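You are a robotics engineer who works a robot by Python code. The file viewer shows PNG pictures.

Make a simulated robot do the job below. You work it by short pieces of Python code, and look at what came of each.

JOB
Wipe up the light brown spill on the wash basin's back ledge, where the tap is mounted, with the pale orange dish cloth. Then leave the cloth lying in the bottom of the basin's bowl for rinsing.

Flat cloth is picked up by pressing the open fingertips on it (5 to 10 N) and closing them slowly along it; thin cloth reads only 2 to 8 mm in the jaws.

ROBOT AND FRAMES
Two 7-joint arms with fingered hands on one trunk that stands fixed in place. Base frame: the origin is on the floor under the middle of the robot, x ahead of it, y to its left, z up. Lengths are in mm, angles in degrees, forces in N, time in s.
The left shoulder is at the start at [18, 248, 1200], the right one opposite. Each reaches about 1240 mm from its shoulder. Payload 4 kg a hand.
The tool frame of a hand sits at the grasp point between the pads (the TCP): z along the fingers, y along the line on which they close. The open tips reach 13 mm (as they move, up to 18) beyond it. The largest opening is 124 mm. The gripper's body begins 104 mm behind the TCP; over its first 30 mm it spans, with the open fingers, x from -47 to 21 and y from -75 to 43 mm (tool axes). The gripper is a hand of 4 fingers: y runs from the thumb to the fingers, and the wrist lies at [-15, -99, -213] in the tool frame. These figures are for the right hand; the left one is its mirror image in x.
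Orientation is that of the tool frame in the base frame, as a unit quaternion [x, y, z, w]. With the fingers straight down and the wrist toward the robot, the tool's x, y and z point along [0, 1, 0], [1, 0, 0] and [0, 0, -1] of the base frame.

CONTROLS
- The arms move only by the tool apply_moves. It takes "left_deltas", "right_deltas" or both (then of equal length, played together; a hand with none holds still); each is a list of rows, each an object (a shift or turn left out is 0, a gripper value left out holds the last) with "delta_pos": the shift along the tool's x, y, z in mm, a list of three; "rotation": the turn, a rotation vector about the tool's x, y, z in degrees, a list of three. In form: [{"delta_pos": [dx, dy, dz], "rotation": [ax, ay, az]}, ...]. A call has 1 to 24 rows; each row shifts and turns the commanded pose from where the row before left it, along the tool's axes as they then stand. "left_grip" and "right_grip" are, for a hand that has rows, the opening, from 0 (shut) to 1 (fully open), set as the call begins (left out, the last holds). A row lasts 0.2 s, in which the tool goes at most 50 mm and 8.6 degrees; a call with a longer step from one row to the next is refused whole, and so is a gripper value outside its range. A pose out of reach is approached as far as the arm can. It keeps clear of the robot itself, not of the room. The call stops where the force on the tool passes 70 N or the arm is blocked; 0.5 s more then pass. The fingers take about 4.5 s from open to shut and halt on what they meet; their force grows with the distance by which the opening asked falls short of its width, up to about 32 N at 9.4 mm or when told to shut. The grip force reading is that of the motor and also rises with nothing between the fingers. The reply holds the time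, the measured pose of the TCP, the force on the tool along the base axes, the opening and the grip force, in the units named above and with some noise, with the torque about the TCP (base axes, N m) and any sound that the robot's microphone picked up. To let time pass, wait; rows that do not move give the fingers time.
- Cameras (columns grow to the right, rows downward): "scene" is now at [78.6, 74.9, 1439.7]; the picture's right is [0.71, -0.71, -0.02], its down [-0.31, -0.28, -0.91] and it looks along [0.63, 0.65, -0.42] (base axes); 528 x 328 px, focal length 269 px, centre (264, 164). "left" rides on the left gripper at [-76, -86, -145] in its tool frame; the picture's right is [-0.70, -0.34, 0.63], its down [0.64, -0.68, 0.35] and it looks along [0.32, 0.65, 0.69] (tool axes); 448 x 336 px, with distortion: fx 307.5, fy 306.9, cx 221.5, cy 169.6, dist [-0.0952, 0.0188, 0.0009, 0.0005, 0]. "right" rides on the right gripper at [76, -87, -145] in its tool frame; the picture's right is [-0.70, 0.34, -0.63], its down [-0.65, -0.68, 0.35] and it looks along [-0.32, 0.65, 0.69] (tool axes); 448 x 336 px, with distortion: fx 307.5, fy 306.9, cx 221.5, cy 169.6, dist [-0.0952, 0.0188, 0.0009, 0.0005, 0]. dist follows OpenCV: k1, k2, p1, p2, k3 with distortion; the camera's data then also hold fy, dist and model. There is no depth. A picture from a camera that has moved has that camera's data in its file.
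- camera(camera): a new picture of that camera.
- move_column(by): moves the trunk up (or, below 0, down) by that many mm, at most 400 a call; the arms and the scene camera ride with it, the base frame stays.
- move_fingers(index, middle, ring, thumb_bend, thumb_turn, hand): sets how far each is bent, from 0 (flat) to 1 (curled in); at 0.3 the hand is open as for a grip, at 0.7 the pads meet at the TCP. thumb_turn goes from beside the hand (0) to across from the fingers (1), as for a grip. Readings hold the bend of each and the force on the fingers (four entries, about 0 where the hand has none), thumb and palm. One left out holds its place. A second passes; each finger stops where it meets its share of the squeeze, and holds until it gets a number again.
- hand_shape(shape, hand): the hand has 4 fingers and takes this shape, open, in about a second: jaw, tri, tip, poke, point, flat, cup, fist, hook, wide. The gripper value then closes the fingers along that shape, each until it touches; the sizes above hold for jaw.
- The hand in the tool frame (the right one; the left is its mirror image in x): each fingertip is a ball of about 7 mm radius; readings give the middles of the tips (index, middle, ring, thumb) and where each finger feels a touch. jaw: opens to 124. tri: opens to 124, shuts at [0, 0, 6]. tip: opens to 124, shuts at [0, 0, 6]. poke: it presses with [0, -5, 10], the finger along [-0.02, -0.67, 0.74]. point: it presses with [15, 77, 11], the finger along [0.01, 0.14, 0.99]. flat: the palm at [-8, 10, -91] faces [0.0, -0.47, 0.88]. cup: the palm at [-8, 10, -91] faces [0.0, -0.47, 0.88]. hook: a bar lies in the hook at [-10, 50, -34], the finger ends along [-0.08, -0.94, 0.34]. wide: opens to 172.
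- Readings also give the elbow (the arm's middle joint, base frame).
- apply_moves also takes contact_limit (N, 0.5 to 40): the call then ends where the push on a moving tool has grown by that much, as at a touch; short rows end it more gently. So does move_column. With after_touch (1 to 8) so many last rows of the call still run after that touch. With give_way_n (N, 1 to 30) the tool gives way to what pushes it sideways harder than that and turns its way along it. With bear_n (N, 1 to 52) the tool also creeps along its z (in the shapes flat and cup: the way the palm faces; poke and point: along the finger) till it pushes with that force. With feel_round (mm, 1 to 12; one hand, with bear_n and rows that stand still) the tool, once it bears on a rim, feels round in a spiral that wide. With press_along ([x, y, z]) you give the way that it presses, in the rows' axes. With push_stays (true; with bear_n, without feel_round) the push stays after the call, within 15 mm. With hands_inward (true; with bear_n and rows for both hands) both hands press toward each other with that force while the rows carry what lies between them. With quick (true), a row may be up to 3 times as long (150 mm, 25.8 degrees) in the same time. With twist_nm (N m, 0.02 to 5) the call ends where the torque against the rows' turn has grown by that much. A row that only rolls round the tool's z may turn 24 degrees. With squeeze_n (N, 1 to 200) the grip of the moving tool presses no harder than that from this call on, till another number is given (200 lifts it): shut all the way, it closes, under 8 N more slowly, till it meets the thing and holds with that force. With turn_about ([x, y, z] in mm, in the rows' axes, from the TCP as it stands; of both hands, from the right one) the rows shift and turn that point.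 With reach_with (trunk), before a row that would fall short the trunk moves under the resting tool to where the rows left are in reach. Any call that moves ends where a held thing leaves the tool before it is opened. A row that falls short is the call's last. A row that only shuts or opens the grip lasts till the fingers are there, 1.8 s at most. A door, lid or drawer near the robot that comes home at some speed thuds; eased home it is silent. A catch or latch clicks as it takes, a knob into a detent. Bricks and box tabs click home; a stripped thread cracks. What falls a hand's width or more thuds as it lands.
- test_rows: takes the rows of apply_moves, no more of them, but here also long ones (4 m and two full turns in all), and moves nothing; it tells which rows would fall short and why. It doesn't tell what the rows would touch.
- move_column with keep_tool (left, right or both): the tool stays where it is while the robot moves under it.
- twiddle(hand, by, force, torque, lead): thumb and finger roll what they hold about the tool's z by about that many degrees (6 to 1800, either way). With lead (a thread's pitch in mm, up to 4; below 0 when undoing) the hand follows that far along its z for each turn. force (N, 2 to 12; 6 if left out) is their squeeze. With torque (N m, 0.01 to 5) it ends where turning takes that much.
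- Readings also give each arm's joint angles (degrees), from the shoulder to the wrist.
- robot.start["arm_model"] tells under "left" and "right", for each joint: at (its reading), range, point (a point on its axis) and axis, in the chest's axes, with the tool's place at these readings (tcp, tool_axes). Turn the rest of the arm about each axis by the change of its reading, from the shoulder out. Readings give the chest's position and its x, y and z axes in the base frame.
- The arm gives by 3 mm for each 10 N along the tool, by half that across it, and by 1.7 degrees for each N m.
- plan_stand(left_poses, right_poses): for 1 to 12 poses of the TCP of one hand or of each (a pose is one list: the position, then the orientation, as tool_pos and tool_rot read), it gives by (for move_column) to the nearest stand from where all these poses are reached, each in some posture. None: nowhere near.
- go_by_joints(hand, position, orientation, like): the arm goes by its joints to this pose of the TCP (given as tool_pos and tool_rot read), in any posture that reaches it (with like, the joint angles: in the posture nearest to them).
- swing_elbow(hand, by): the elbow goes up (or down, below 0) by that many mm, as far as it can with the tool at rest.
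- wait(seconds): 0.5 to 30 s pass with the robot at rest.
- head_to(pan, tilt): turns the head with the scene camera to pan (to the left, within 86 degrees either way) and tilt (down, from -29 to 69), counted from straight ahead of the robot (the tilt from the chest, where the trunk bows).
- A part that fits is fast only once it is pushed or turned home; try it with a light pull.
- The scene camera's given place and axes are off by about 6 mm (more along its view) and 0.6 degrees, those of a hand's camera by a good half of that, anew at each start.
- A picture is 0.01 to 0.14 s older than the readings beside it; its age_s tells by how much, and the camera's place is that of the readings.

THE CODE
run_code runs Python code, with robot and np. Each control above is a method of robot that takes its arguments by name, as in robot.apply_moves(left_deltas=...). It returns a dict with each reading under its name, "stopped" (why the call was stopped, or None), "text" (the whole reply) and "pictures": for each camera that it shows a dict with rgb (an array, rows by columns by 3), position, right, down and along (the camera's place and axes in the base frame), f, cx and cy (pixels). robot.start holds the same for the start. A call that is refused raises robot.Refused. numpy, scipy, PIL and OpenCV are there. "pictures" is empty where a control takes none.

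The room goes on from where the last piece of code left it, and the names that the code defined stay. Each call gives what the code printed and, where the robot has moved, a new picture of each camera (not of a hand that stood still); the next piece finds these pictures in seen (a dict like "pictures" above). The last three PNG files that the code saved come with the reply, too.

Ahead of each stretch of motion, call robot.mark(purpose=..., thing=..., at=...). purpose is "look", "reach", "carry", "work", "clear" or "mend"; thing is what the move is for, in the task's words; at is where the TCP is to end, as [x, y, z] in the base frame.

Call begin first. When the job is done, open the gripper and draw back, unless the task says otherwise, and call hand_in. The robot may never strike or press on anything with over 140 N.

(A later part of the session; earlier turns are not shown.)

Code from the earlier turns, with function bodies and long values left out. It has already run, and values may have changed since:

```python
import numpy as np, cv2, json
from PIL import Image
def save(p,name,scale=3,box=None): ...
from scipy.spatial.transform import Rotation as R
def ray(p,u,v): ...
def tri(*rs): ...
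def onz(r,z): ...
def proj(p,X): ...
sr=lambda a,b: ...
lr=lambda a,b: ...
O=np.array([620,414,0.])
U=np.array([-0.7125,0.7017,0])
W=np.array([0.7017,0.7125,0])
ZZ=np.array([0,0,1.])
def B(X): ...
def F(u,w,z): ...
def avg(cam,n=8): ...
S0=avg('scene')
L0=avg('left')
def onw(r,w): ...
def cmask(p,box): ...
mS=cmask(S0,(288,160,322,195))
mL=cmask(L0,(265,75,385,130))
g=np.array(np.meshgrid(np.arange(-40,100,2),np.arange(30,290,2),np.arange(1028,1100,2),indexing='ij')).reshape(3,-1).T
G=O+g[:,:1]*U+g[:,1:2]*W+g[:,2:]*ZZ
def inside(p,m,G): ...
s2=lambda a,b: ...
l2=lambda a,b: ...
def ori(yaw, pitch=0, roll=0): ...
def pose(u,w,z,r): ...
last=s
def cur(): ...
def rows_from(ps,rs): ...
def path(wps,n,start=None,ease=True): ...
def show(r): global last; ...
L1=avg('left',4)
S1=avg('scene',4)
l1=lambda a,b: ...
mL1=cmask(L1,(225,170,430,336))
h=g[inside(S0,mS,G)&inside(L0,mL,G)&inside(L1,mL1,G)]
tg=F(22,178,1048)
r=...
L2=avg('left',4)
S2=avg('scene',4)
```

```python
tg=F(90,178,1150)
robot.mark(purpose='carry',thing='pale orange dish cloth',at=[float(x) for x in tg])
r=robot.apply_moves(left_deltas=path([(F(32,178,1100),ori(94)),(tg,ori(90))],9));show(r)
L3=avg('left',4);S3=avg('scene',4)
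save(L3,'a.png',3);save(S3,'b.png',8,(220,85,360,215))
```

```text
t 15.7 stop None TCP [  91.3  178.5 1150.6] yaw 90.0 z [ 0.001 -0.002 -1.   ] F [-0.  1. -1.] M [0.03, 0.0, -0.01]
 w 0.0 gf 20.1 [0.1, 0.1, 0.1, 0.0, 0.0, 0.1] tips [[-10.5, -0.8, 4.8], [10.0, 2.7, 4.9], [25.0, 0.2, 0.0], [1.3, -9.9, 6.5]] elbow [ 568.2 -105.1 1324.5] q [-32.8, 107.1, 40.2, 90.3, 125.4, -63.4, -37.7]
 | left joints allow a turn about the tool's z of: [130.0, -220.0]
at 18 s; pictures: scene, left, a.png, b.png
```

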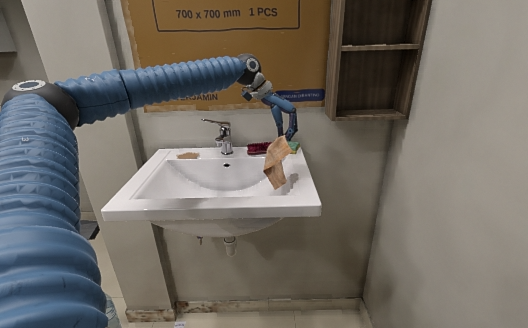

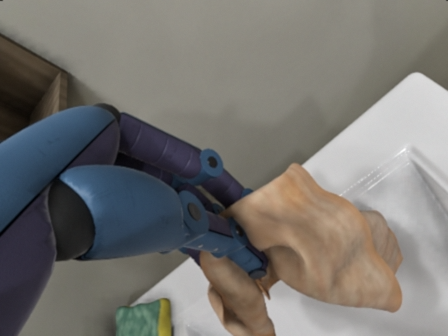

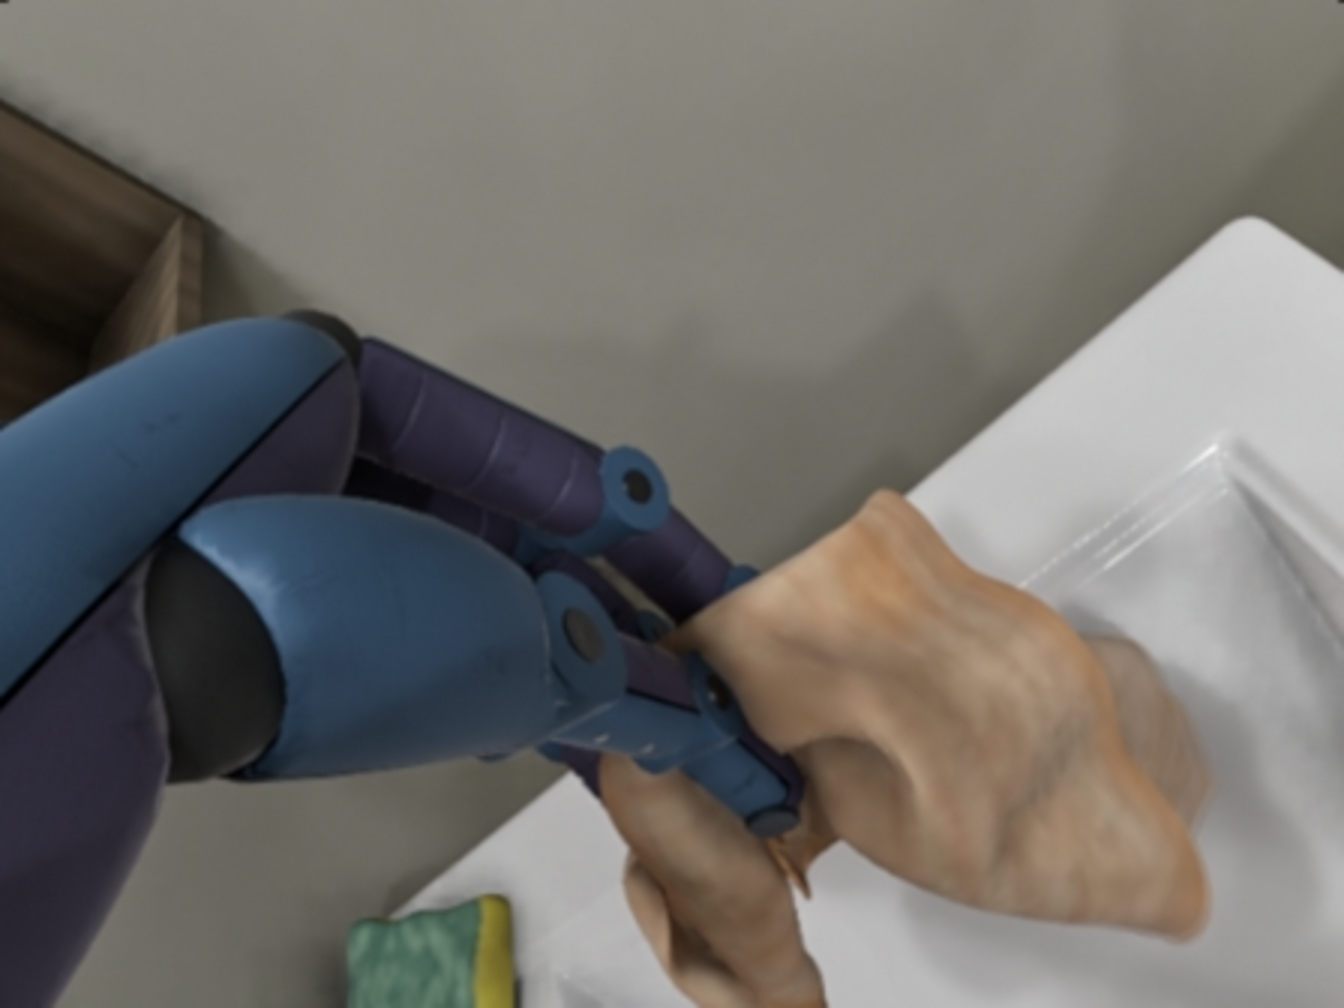

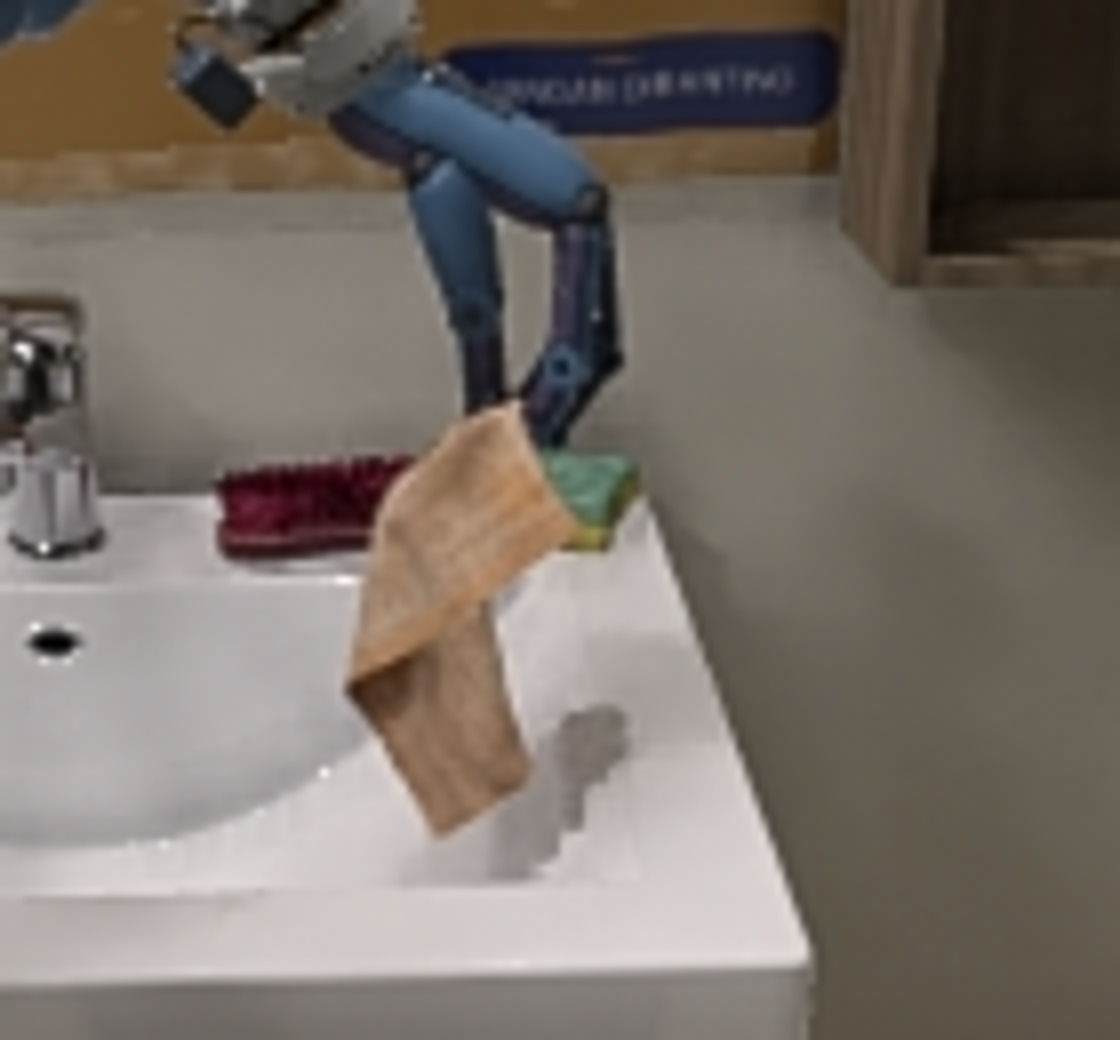

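```python
l3=lambda a,b: ray(L3,a/3-.5,b/3-.5)
s3=lambda a,b: ray(S3,220+a/8-.5,85+b/8-.5)
p,rr=cur()
for a,b in[((885,490),(582,528)),((1195,935),(348,688)),((1212,780),(440,835)),((1130,640),(532,775))]:
    X,e=tri(l3(*a),s3(*b));print(B(X),e,rr.inv().apply(X-p).round())
def ori2(yaw,lean,fw=0):
    # lean: top of the hand toward +u ; fw: top of hand toward the front
    ax=np.cross(ZZ,U);ax2=np.cross(ZZ,-W)
    return R.from_rotvec(ax2*fw,degrees=True)*R.from_rotvec(ax*lean,degrees=True)*ori(yaw)
hand=[((-76,-86,-145),26),((-40,-75,-155),15),((15,-55,-158),40),((15,-99,-213),45),((10,-30,-125),30),((-5,0,-110),20),((28,0,-110),20),((-10,32,-88),14),((33,32,-88),14),((-10,35,-40),10),((30,35,-40),10),((-5,-22,-75),20),((0,0,0),18),((25,0,0),8)]
lever=np.linspace([295,398,1160],[372,325,1186],10);lever2=np.linspace([295,398,1160],[380,365,1176],10);spout=np.linspace([302,392,1090],[306,265,1122],10);body=np.linspace([302,395,1030],[302,390,1150],10)
def clear(u,w,z,r):
    c=np.array([B(F(u,w,z)+r.apply(h)) for h,_ in hand]);ra=np.array([q for _,q in hand])
    f=lambda o,q:round(float((np.linalg.norm(c[:,None]-o[None],axis=2).min(1)-ra-q).min()))
    return dict(lever=min(f(lever,10),f(lever2,10)),spout=f(spout,18),body=f(body,26),wall=round(float((450-c[:,1]-ra).min())))
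for yaw in(15,30,45,60):
  for lean in(0,15,25):
    print(yaw,lean,clear(400,350,1038,ori2(yaw,lean)),clear(400,410,1038,ori2(yaw,lean)))
```

```text
[  64.9  126.9 1136.5] [1.0, 1.0] [-52.  26.  14.]
[ 154.3  139.3 1066.9] [0.9, 0.9] [-39. -63.  84.]
[ 119.5  120.9 1010. ] [1.0, 1.0] [-57. -28. 141.]
[  84.7  112.9 1039.7] [1.8, 1.8] [-65.   7. 111.]
15 0 {'lever': 6, 'spout': 33, 'body': 41, 'wall': 46} {'lever': -14, 'spout': 38, 'body': 49, 'wall': -14}
15 15 {'lever': 26, 'spout': 63, 'body': 55, 'wall': 46} {'lever': -11, 'spout': 70, 'body': 55, 'wall': -14}
15 25 {'lever': 42, 'spout': 70, 'body': 63, 'wall': 46} {'lever': 11, 'spout': 76, 'body': 55, 'wall': -14}
30 0 {'lever': 7, 'spout': 45, 'body': 36, 'wall': 42} {'lever': -8, 'spout': 54, 'body': 44, 'wall': -18}
30 15 {'lever': 27, 'spout': 55, 'body': 49, 'wall': 42} {'lever': 16, 'spout': 66, 'body': 55, 'wall': -18}
30 25 {'lever': 36, 'spout': 63, 'body': 57, 'wall': 42} {'lever': 38, 'spout': 73, 'body': 55, 'wall': -18}
45 0 {'lever': 7, 'spout': 40, 'body': 33, 'wall': 40} {'lever': 10, 'spout': 48, 'body': 37, 'wall': -20}
45 15 {'lever': 23, 'spout': 50, 'body': 46, 'wall': 40} {'lever': 39, 'spout': 58, 'body': 49, 'wall': -20}
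45 25 {'lever': 31, 'spout': 58, 'body': 54, 'wall': 40} {'lever': 54, 'spout': 65, 'body': 55, 'wall': -20}
60 0 {'lever': 8, 'spout': 37, 'body': 34, 'wall': 41} {'lever': 22, 'spout': 41, 'body': 30, 'wall': -19}
60 15 {'lever': 23, 'spout': 46, 'body': 46, 'wall': 41} {'lever': 39, 'spout': 51, 'body': 43, 'wall': -19}
60 25 {'lever': 29, 'spout': 55, 'body': 54, 'wall': 41} {'lever': 50, 'spout': 59, 'body': 51, 'wall': -19}
at 18 s; pictures: none, as the robot has not moved
```

```python
tips=np.array(last['left_fingertips'])
for yaw in(20,35,50):
  for lean in(12,20):
   for fw in(12,22):
    o=ori2(yaw,lean,fw)
    print(yaw,lean,fw,clear(400,350,1038,o),clear(400,410,1038,o),[tuple((B(O+o.apply(t))).round().astype(int).tolist()) for t in tips])
ow=ori2(35,18,20)
wps=[(F(300,170,1185),ori2(65,6,6)),(F(480,230,1195),ori2(40,15,16)),(F(520,300,1195),ow)]
print(robot.test_rows(left_deltas=path(wps,18))['text'])
def fakecam(pos,r):
    return dict(L3,position=pos+r.apply([-76,-86,-145]),right=r.apply([-.696,-.338,.633]),down=r.apply([.645,-.682,.345]),along=r.apply([.315,.649,.693]))
sp=[F(410,340,1025),F(500,340,1025),F(500,415,1025),F(410,415,1025),F(372,330,1185)]
for q in[(480,230,1195),(520,300,1195),(540,400,1190),(540,400,1100),(500,380,1040),(420,300,1080)]:
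    print(q,proj(fakecam(F(*q),ow),sp).round().tolist())
```

```text
20 12 12 {'lever': 24, 'spout': 57, 'body': 53, 'wall': 55} {'lever': 22, 'spout': 49, 'body': 55, 'wall': -5} [(-10, -4, -4), (7, 7, -5), (23, 10, -3), (3, -7, -9)]
20 12 22 {'lever': 30, 'spout': 57, 'body': 55, 'wall': 63} {'lever': 24, 'spout': 41, 'body': 54, 'wall': 3} [(-10, -3, -4), (7, 8, -4), (23, 10, -1), (3, -6, -10)]
20 20 12 {'lever': 31, 'spout': 63, 'body': 59, 'wall': 54} {'lever': 32, 'spout': 68, 'body': 55, 'wall': -6} [(-11, -4, -2), (6, 7, -6), (22, 10, -6), (2, -7, -9)]
20 20 22 {'lever': 36, 'spout': 63, 'body': 61, 'wall': 62} {'lever': 37, 'spout': 62, 'body': 55, 'wall': 2} [(-11, -4, -3), (6, 8, -5), (22, 11, -4), (2, -5, -10)]
35 12 12 {'lever': 24, 'spout': 50, 'body': 48, 'wall': 53} {'lever': 24, 'spout': 57, 'body': 48, 'wall': -7} [(-9, -6, -4), (6, 9, -4), (20, 15, -1), (5, -6, -9)]
35 12 22 {'lever': 32, 'spout': 50, 'body': 52, 'wall': 62} {'lever': 25, 'spout': 54, 'body': 46, 'wall': 2} [(-9, -5, -5), (6, 10, -3), (20, 15, 2), (5, -4, -10)]
35 20 12 {'lever': 29, 'spout': 57, 'body': 54, 'wall': 53} {'lever': 38, 'spout': 62, 'body': 54, 'wall': -7} [(-9, -6, -3), (5, 9, -5), (19, 16, -4), (4, -6, -10)]
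35 20 22 {'lever': 36, 'spout': 56, 'body': 58, 'wall': 61} {'lever': 36, 'spout': 60, 'body': 52, 'wall': 1} [(-9, -6, -4), (5, 10, -3), (19, 16, -1), (4, -4, -11)]
50 12 12 {'lever': 26, 'spout': 46, 'body': 47, 'wall': 54} {'lever': 25, 'spout': 49, 'body': 41, 'wall': -6} [(-7, -8, -5), (3, 10, -4), (16, 20, 1), (7, -4, -9)]
50 12 22 {'lever': 30, 'spout': 46, 'body': 51, 'wall': 63} {'lever': 26, 'spout': 47, 'body': 39, 'wall': 3} [(-7, -7, -6), (3, 11, -2), (16, 19, 4), (7, -2, -10)]
50 20 12 {'lever': 29, 'spout': 52, 'body': 53, 'wall': 54} {'lever': 38, 'spout': 56, 'body': 48, 'wall': -6} [(-7, -8, -4), (2, 10, -4), (15, 20, -1), (6, -3, -10)]
50 20 22 {'lever': 40, 'spout': 52, 'body': 57, 'wall': 63} {'lever': 32, 'spout': 54, 'body': 46, 'wall': 3} [(-7, -7, -5), (2, 11, -2), (15, 20, 2), (6, -2, -10)]
every row is in reach
left fingertips at the last pose, as now bent (base frame): [[463.0, 980.0, 1192.0], [463.0, 1002.0, 1192.0], [457.0, 1016.0, 1195.0], [454.0, 992.0, 1185.0]]
(480, 230, 1195) [[318.0, 253.0], [280.0, 322.0], [244.0, 300.0], [278.0, 242.0], [251.0, 137.0]]
(520, 300, 1195) [[384.0, 233.0], [348.0, 313.0], [295.0, 289.0], [329.0, 225.0], [321.0, 92.0]]
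(540, 400, 1190) [[503.0, 225.0], [471.0, 332.0], [377.0, 300.0], [412.0, 217.0], [450.0, 26.0]]
(540, 400, 1100) [[462.0, 150.0], [419.0, 268.0], [321.0, 245.0], [367.0, 157.0], [372.0, -111.0]]
(500, 380, 1040) [[370.0, 136.0], [300.0, 268.0], [227.0, 242.0], [288.0, 147.0], [231.0, -159.0]]
(420, 300, 1080) [[266.0, 258.0], [200.0, 366.0], [166.0, 323.0], [221.0, 242.0], [141.0, 68.0]]
at 18 s; pictures: scene
```

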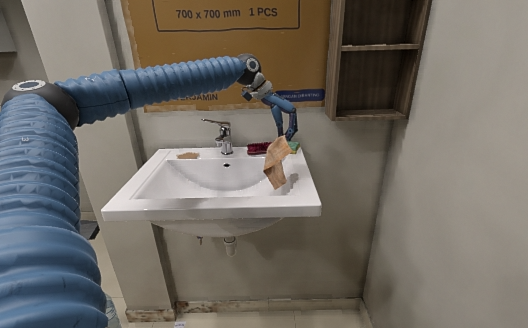

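```python
ow=ori2(28,16,16)
tg=F(565,385,1190)
wps=[(F(300,160,1190),ori2(65,5,5)),(F(490,230,1195),ori2(40,13,13)),(tg,ow)]
rows=path(wps,20)
print(robot.test_rows(left_deltas=rows)['text'], clear(565,385,1190,ow))
robot.mark(purpose='carry',thing='pale orange dish cloth',at=[float(x) for x in tg])
r=robot.apply_moves(left_deltas=rows);show(r)
L4=avg('left',4);S4=avg('scene',4)
save(L4,'a.png',3);save(S4,'b.png',8,(100,60,260,190))
```

```text
every row is in reach
left fingertips at the last pose, as now bent (base frame): [[492.0, 1073.0, 1188.0], [490.0, 1094.0, 1187.0], [481.0, 1108.0, 1189.0], [481.0, 1083.0, 1181.0]] {'lever': 159, 'spout': 243, 'body': 222, 'wall': 22}
t 22.7 stop None TCP [ 566.6  384.5 1191. ] yaw 28.9 z [-0.272  0.272 -0.923] F [ 0.  -0.1 -0.8] M [0.0, -0.02, -0.03]
 w 0.0 gf 20.4 [0.0, 0.0, 0.1, 0.0, 0.0, 0.0] tips [[-10.5, -0.8, 4.8], [9.9, 4.3, 6.3], [25.0, 0.2, 0.0], [3.8, -8.8, 5.3]] elbow [ 670.4 -170.5 1120.4] q [-8.8, 77.9, 55.7, 65.0, 84.4, -69.8, -21.8]
 | left joints allow a turn about the tool's z of: [70.0, -180.0]
at 25 s; pictures: scene, left, a.png, b.png
```

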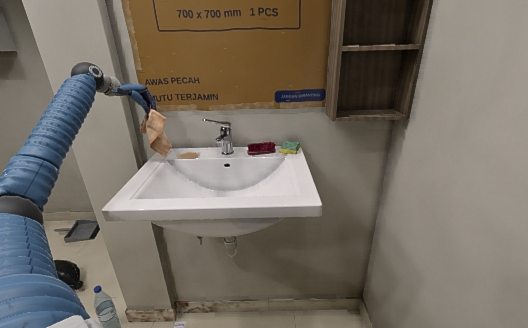

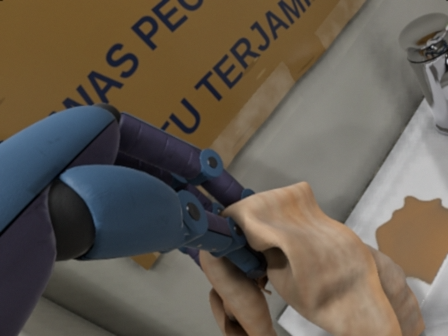

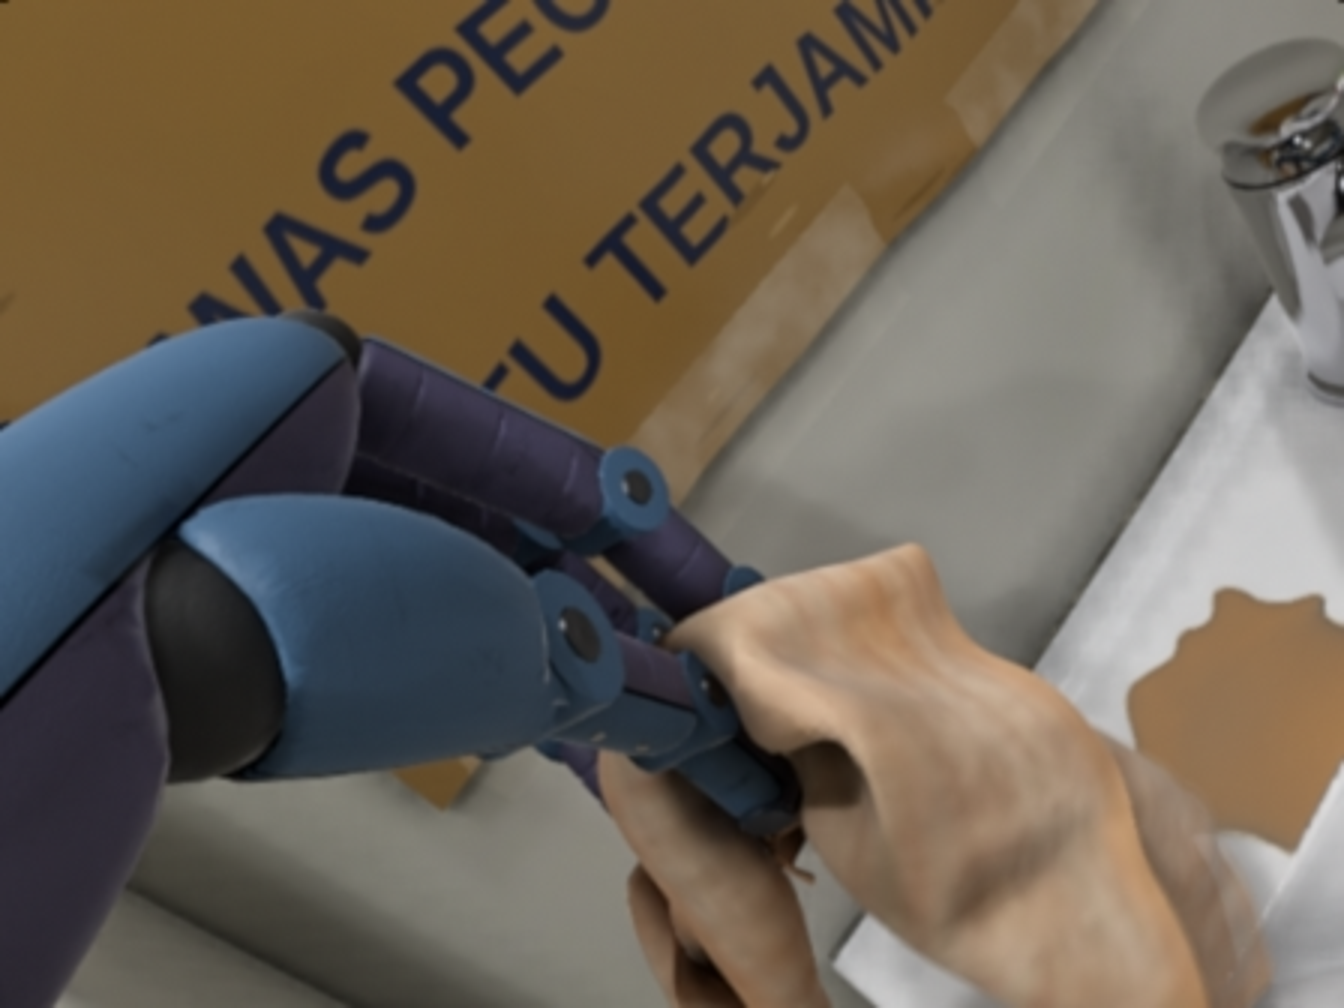

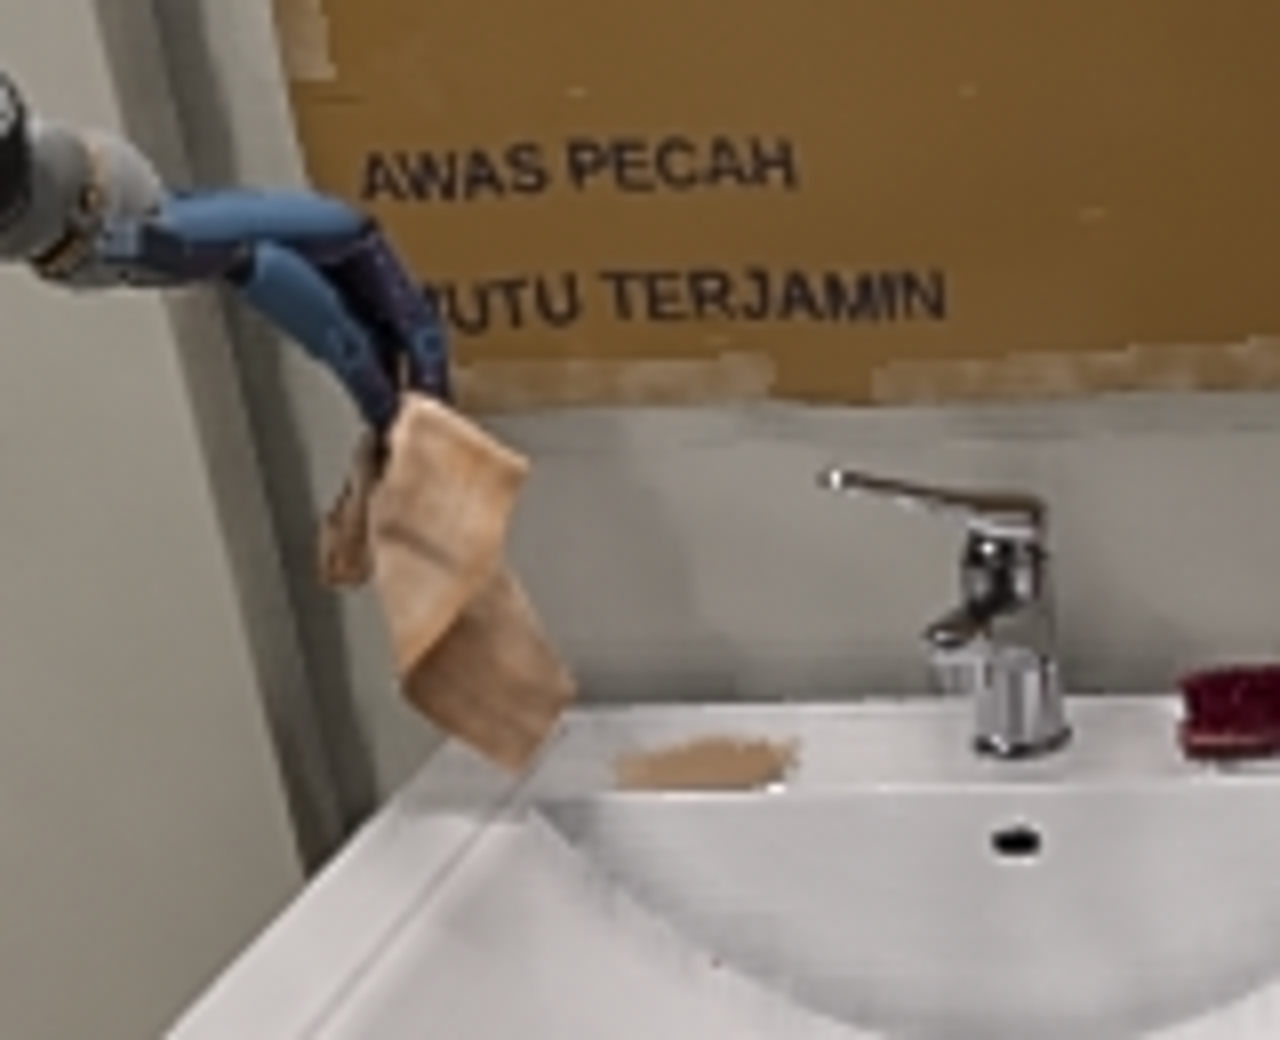

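```python
l4=lambda a,b: ray(L4,a/3-.5,b/3-.5)
s4=lambda a,b: ray(S4,100+a/8-.5,60+b/8-.5)
for n,a,b in[('BL',(833,958),(458,715)),('spillFL',(1292,850),(628,788)),('cardboard',(445,810),(325,415)),('corner',(918,545),(530,465)),('tail',(1270,960),(518,775)),('U',(560,350),(568,305))]:
    X,e=tri(l4(*a),s4(*b));print(n,B(X),e)
for z in(1020,1026):
  print(z)
  for a in[(1292,850),(1340,765),(1322,597),(1222,588),(1180,637),(1128,695),(1137,745),(1230,830),(1035,665),(1272,292),(1312,390),(833,958)]:
    print(a,B(onz(l4(*a),z)))
def top(p,z=1024,u0=640,u1=260,w0=470,w1=270,k=3):
    uu,ww=np.meshgrid(np.linspace(u0,u1,(u0-u1)*k),np.linspace(w0,w1,(w0-w1)*k))
    X=O+uu.reshape(-1,1)*U+ww.reshape(-1,1)*W+z*ZZ
    q=proj(p,X).astype(np.float32)
    im=cv2.remap(np.asarray(p['rgb']).astype(np.uint8),q[:,0].reshape(uu.shape),q[:,1].reshape(uu.shape),cv2.INTER_CUBIC)
    for u in range(300,u0,50):
        for w in range(300,w0,50): cv2.drawMarker(im,((u0-u)*k,(w0-w)*k),(255,0,0),cv2.MARKER_CROSS,6)
        cv2.putText(im,str(u),((u0-u)*k-14,14),0,.45,(255,0,0))
    return im
Image.fromarray(np.vstack([top(L4),top(S4)])).save('a.png')
```

```text
BL [ 602.2  456.8 1030.9] [7.7, 7.7]
spillFL [ 491.8  357.4 1023.7] [0.7, 0.7]
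cardboard [ 620.   413.1 1204.7] [6.6, 6.6]
corner [ 515.5  372.2 1184.4] [1.2, 1.2]
tail [ 531.2  337.4 1043.5] [4.7, 4.7]
U [ 515.5  459.8 1242.2] [1.5, 1.5]
1020
(1292, 850) [ 491.3  358.6 1020. ]
(1340, 765) [ 461.7  358.1 1020. ]
(1322, 597) [ 406.7  386.9 1020. ]
(1222, 588) [ 411.2  419.9 1020. ]
(1180, 637) [ 434.6  424.1 1020. ]
(1128, 695) [ 462.2  429.7 1020. ]
(1137, 745) [ 478.4  416.8 1020. ]
(1230, 830) [ 493.   376.4 1020. ]
(1035, 665) [ 462.7  470.8 1020. ]
(1272, 292) [ 253.7  470.3 1020. ]
(1312, 390) [ 313.5  428.7 1020. ]
(833, 958) [ 596.8  472.  1020. ]
1026
(1292, 850) [ 493.1  355.9 1026. ]
(1340, 765) [ 464.2  355.5 1026. ]
(1322, 597) [ 410.4  383.6 1026. ]
(1222, 588) [ 414.8  415.9 1026. ]
(1180, 637) [ 437.7  420.1 1026. ]
(1128, 695) [ 464.7  425.5 1026. ]
(1137, 745) [ 480.6  412.9 1026. ]
(1230, 830) [ 494.8  373.3 1026. ]
(1035, 665) [ 465.2  465.8 1026. ]
(1272, 292) [ 260.6  465.3 1026. ]
(1312, 390) [ 319.2  424.6 1026. ]
(833, 958) [ 596.4  466.9 1026. ]
at 25 s; pictures: a.png
```

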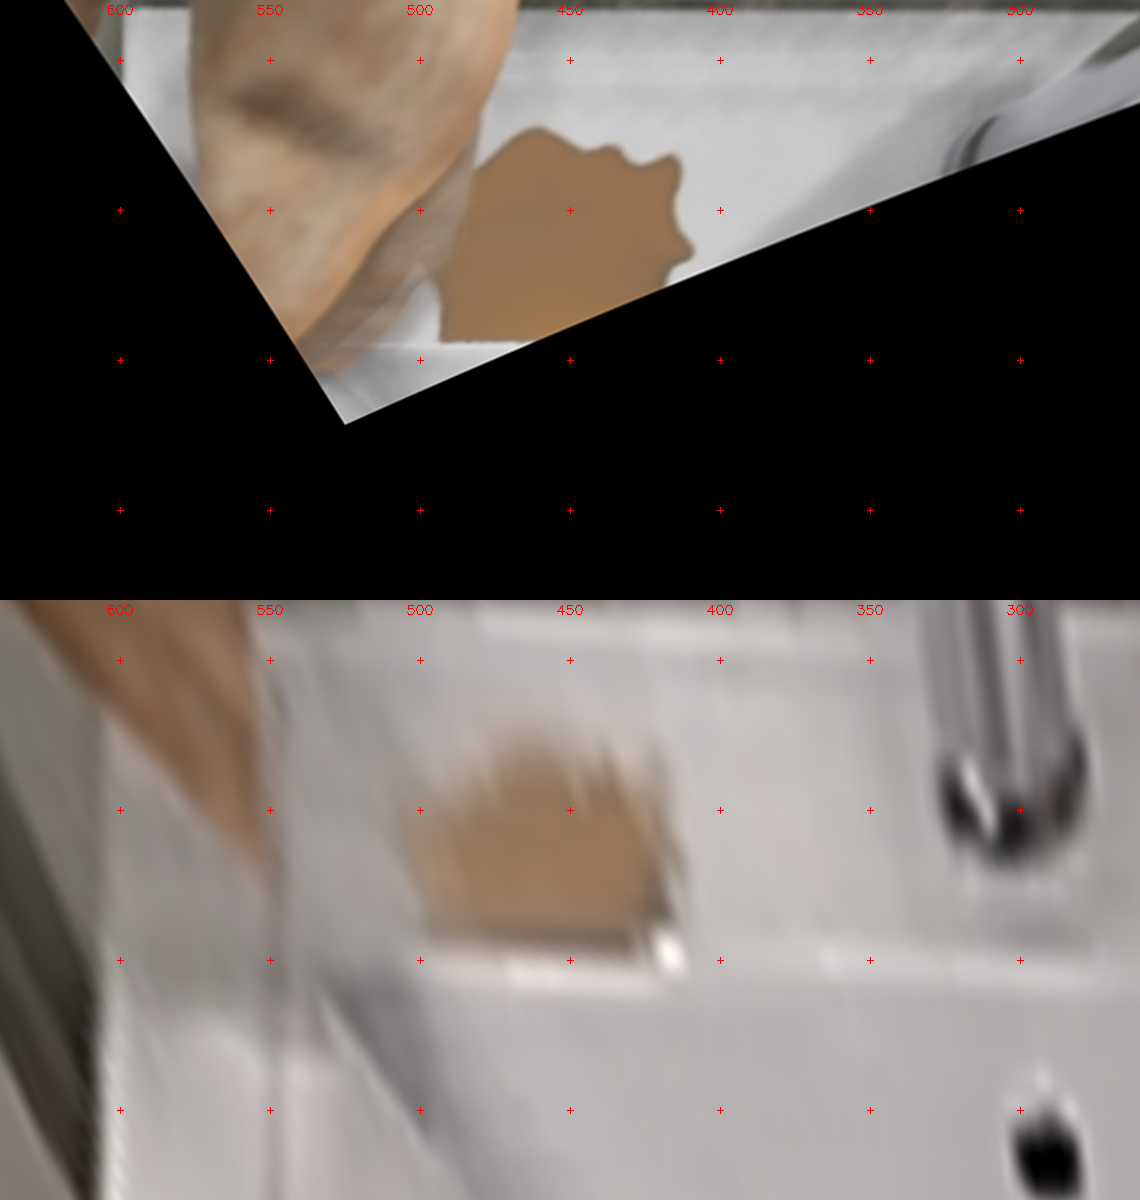

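```python
ow=ori2(20,16,16)
tg=F(522,400,1056)
wps=[(F(595,404,1170),ow),(F(568,404,1105),ow),(tg,ow)]
rows=path(wps,14)
print(robot.test_rows(left_deltas=rows)['text'])
robot.mark(purpose='carry',thing='pale orange dish cloth',at=[float(x) for x in tg])
r=robot.apply_moves(left_deltas=rows,squeeze_n=200,left_grip=0);show(r)
L5=avg('left',2);S5=avg('scene',3)
save(L5,'a.png',3);save(S5,'b.png',8,(100,70,260,200))
```

```text
every row is in reach
left fingertips at the last pose, as now bent (base frame): [[536.0, 1053.0, 1053.0], [533.0, 1074.0, 1051.0], [522.0, 1086.0, 1052.0], [524.0, 1062.0, 1047.0]]
t 28.0 stop None TCP [ 519.2  399.5 1056.6] yaw 20.6 z [-0.282  0.263 -0.923] F [ 0.5 -0.9  0.1] M [0.03, -0.02, -0.03]
 w 0.0 gf 31.1 [0.1, 0.0, 0.1, 0.0, 0.0, 0.0] tips [[-8.9, 1.7, 5.2], [5.0, 7.2, 7.9], [25.0, 0.2, 0.0], [3.6, -6.9, 6.1]] elbow [ 669.3 -190.  1055.3] q [-12.2, 71.3, 47.7, 71.1, 79.8, -57.3, -10.8]
 | left joints allow a turn about the tool's z of: [90.0, -180.0]
at 28 s; pictures: scene, left, a.png, b.png
```

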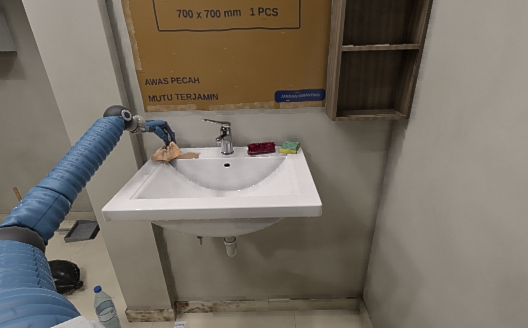

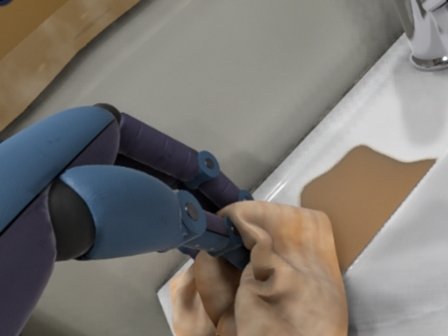

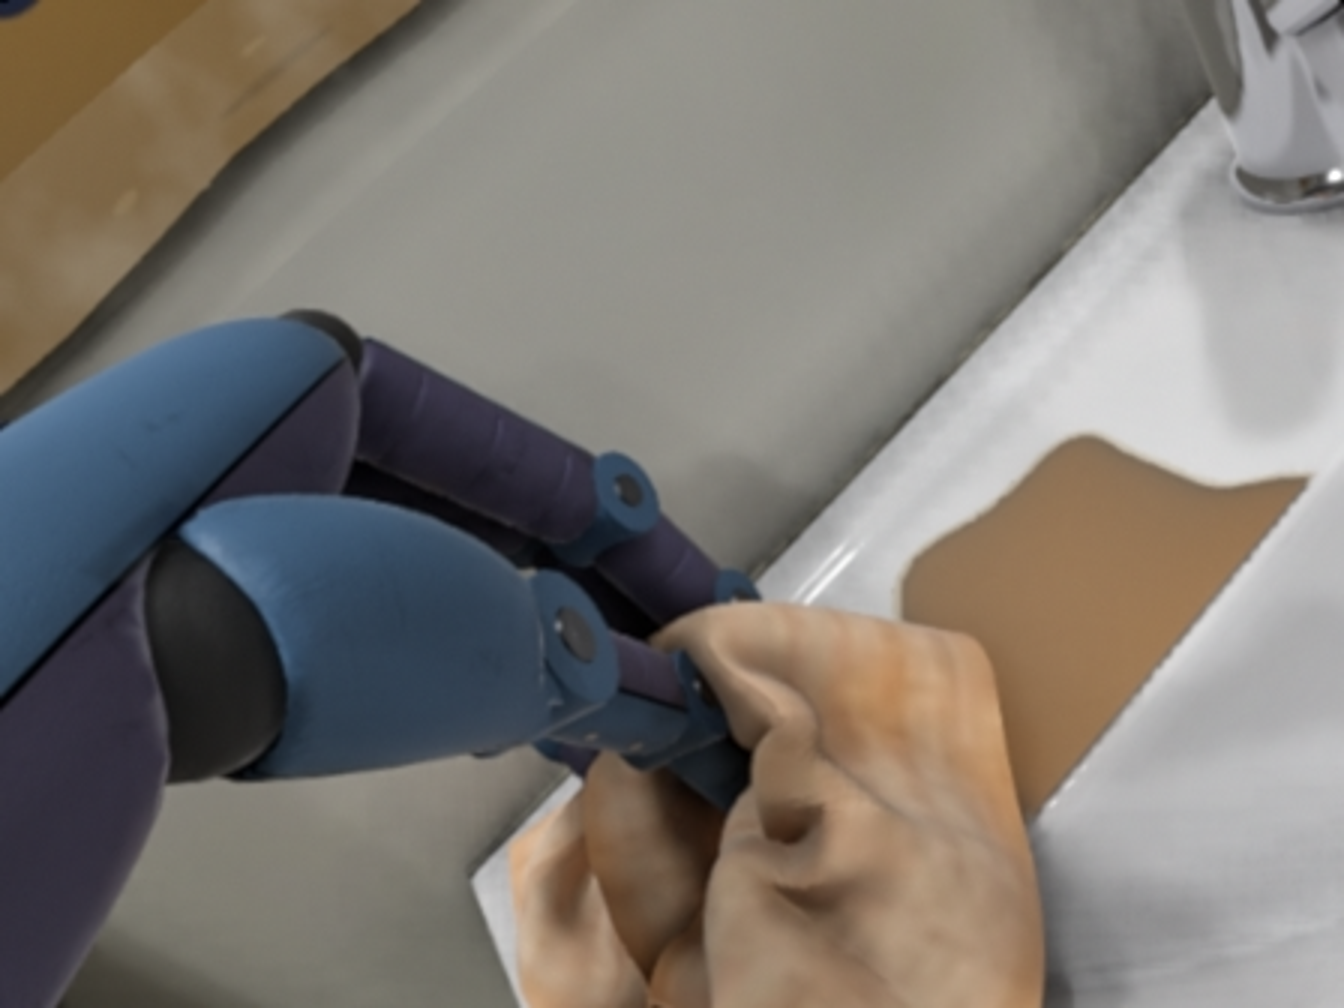

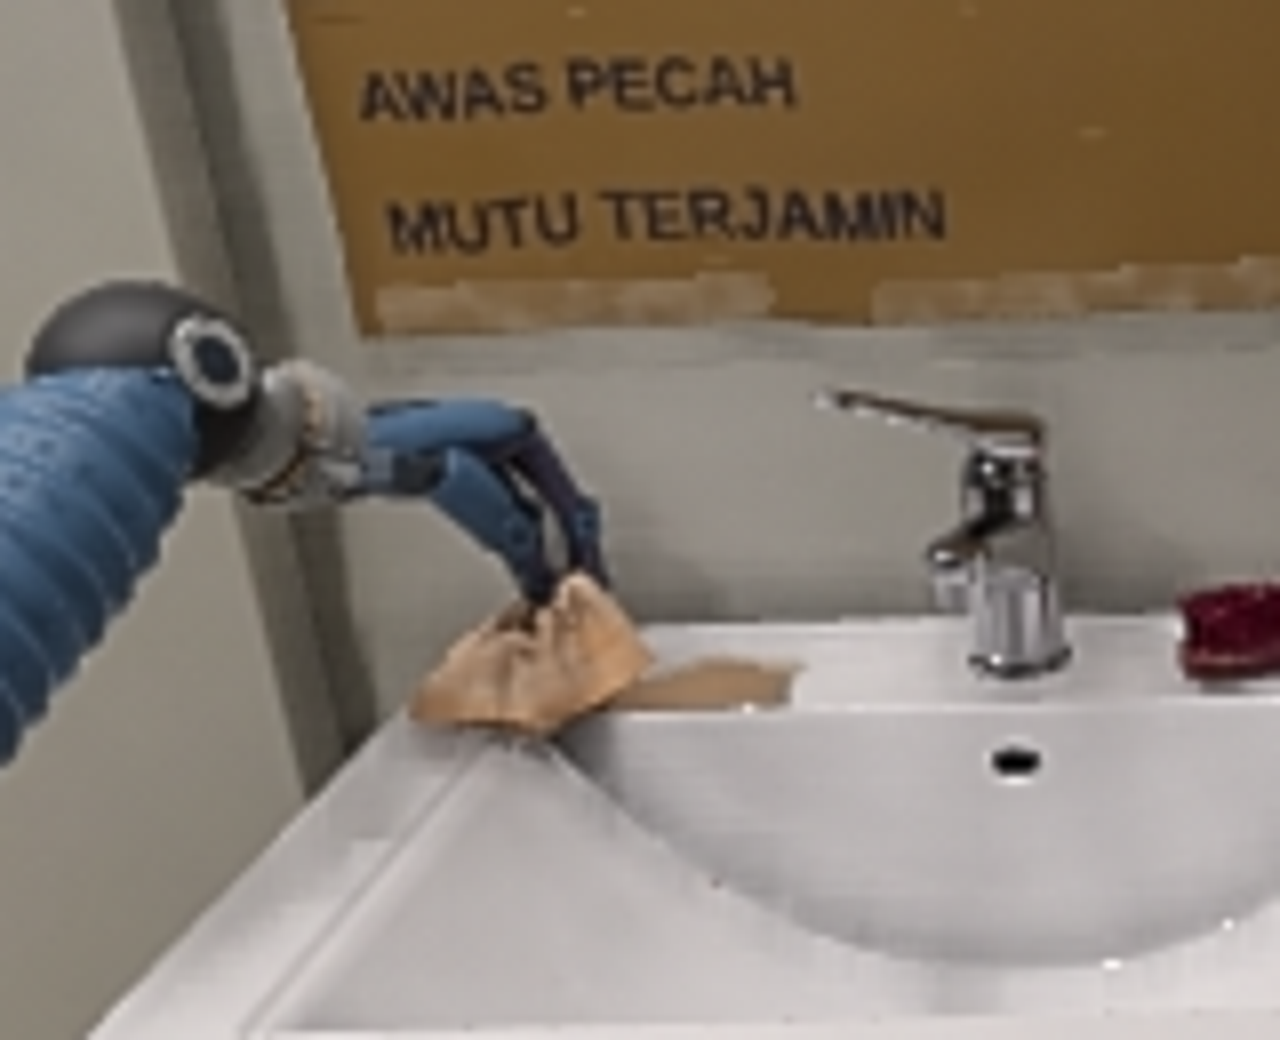

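```python
Image.fromarray(top(L5)).save('t0.png')
robot.mark(purpose='work',thing='light brown spill',at=[float(x) for x in F(515,398,1038)])
r=robot.swing_elbow(hand='left',by=110);show(r)
p,rr=cur()
dn=[float(x) for x in rr.inv().apply(-ZZ)]
r=robot.apply_moves(left_deltas=path([(F(516,398,1034),ow)],6,ease=False),contact_limit=3);show(r)
L6=avg('left',1)
save(L6,'a.png',3)
```

```text
t 30.9 stop None TCP [ 519.2  399.3 1057. ] yaw 20.6 z [-0.281  0.261 -0.924] F [ 0.4 -0.8  0.6] M [0.01, -0.02, 0.0]
 w 0.0 gf 31.6 [0.0, 0.0, 0.0, 0.0, 0.0, 0.0] tips [[-10.0, 0.1, 4.7], [5.0, 7.2, 7.9], [25.0, 0.2, 0.0], [4.6, -7.9, 6.4]] elbow [ 714.5 -210.9 1163.8] q [-64.9, 79.0, 76.8, 71.1, 101.3, -41.4, -11.1]
t 32.4 stop stopped in row 5 (left hand): the force on the tool changed by as much as was asked; the commanded pose now lies on the row's line, as far along as the tool got TCP [ 519.   397.1 1045.3] yaw 20.6 z [-0.282  0.263 -0.923] F [ 0.1 -0.1  1.2] M [0.02, -0.04, -0.02]
 w 0.0 gf 31.7 [0.0, 0.1, 0.0, 0.0, 0.1, 0.1] tips [[-10.0, 0.1, 4.7], [5.0, 7.2, 7.9], [25.0, 0.2, 0.0], [4.6, -7.9, 6.4]] elbow [ 713.4 -213.7 1155.6] q [-58.2, 78.3, 71.0, 71.5, 99.6, -41.6, -10.9]
 | left joints allow a turn about the tool's z of: [90.0, -180.0]
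 | stopped in row 5 (left hand): the force on the tool changed by as much as was asked; the commanded pose now lies on the row's line, as far along as the tool got
at 32 s; pictures: scene, left, t0.png, a.png
```

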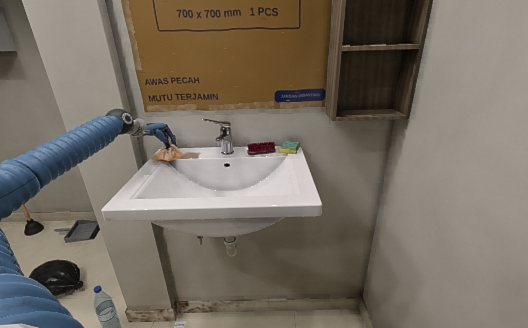

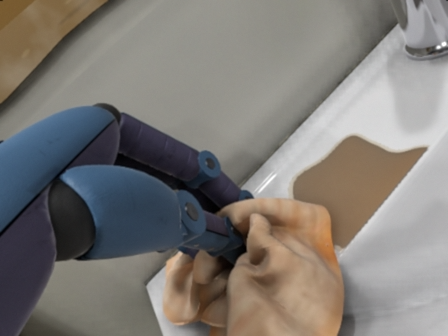

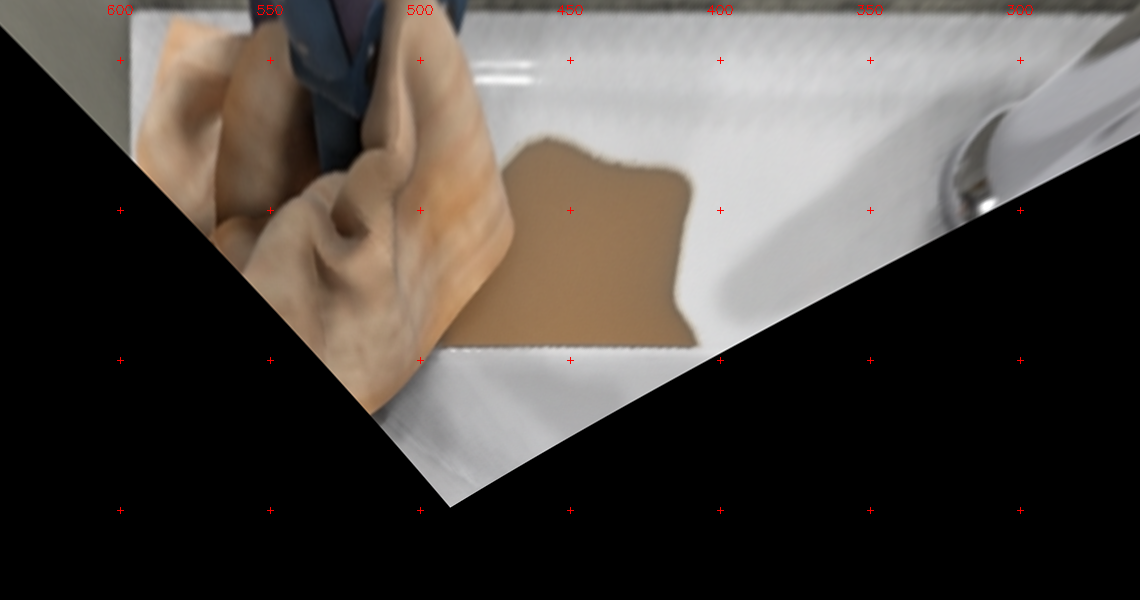

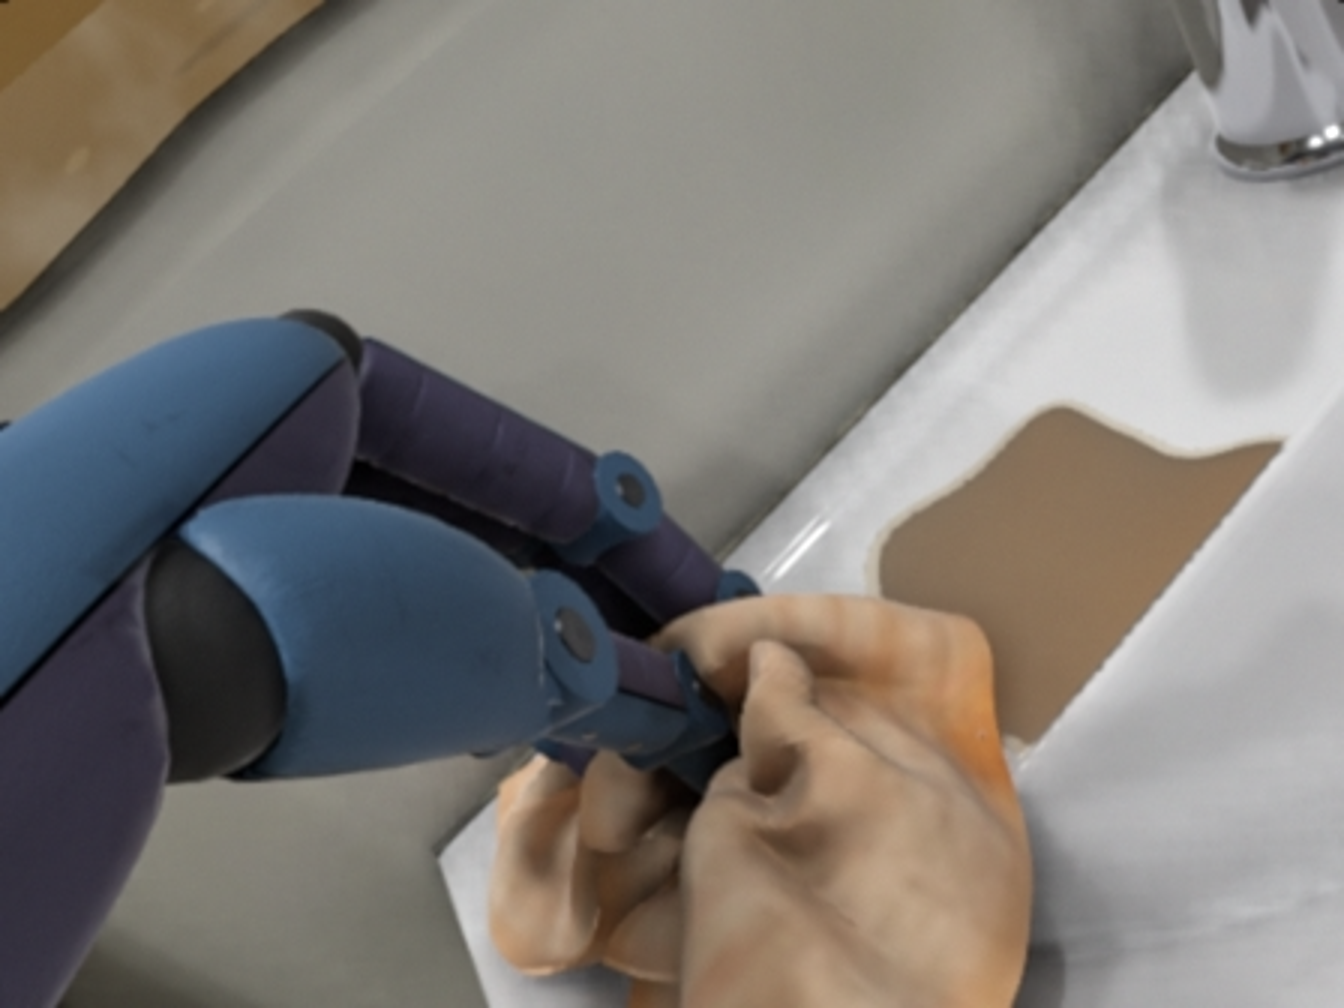

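```python
for u in(410,400,390,380): print(u,clear(u,398,1043,ow),clear(u,370,1043,ow))
def wipe(pts,n,o=None,f=4):
    p,rr=cur();o=o or rr
    wps=[(F(u,w,p[2]),o) for u,w in pts]
    robot.mark(purpose='work',thing='light brown spill',at=[float(x) for x in wps[-1][0]])
    r=robot.apply_moves(left_deltas=path(wps,n,ease=False),bear_n=f,press_along=[float(x) for x in rr.inv().apply(-ZZ)]);show(r)
def look():
    global Lc,Sc
    Lc=avg('left',2);Sc=avg('scene',2)
    save(Lc,'a.png',3);save(Sc,'b.png',8,(110,80,270,200));Image.fromarray(np.vstack([top(Lc),top(Sc)])).save('t0.png')
wipe([(408,400)],24)
look()
```

```text
410 {'lever': 34, 'spout': 66, 'body': 64, 'wall': 10} {'lever': 29, 'spout': 70, 'body': 63, 'wall': 38}
400 {'lever': 25, 'spout': 57, 'body': 54, 'wall': 10} {'lever': 23, 'spout': 60, 'body': 53, 'wall': 38}
390 {'lever': 17, 'spout': 48, 'body': 44, 'wall': 10} {'lever': 18, 'spout': 50, 'body': 43, 'wall': 38}
380 {'lever': 10, 'spout': 39, 'body': 34, 'wall': 10} {'lever': 16, 'spout': 41, 'body': 33, 'wall': 38}
t 37.5 stop None TCP [ 407.9  400.9 1043.6] yaw 20.6 z [-0.282  0.265 -0.922] F [1.1 0.5 3.1] M [0.01, 0.02, -0.01]
 w 0.0 gf 32.1 [0.0, 0.0, 0.1, 0.0, 0.0, 0.0] tips [[-10.0, 0.1, 4.7], [5.0, 7.2, 7.9], [25.0, 0.2, 0.0], [4.6, -7.9, 6.4]] elbow [ 691.3 -182.8 1171.4] q [-58.4, 82.6, 66.7, 77.8, 89.9, -36.8, 5.0]
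 | left joints allow a turn about the tool's z of: [140.0, -190.0]
at 38 s; pictures: scene, left, a.png, b.png, t0.png
```

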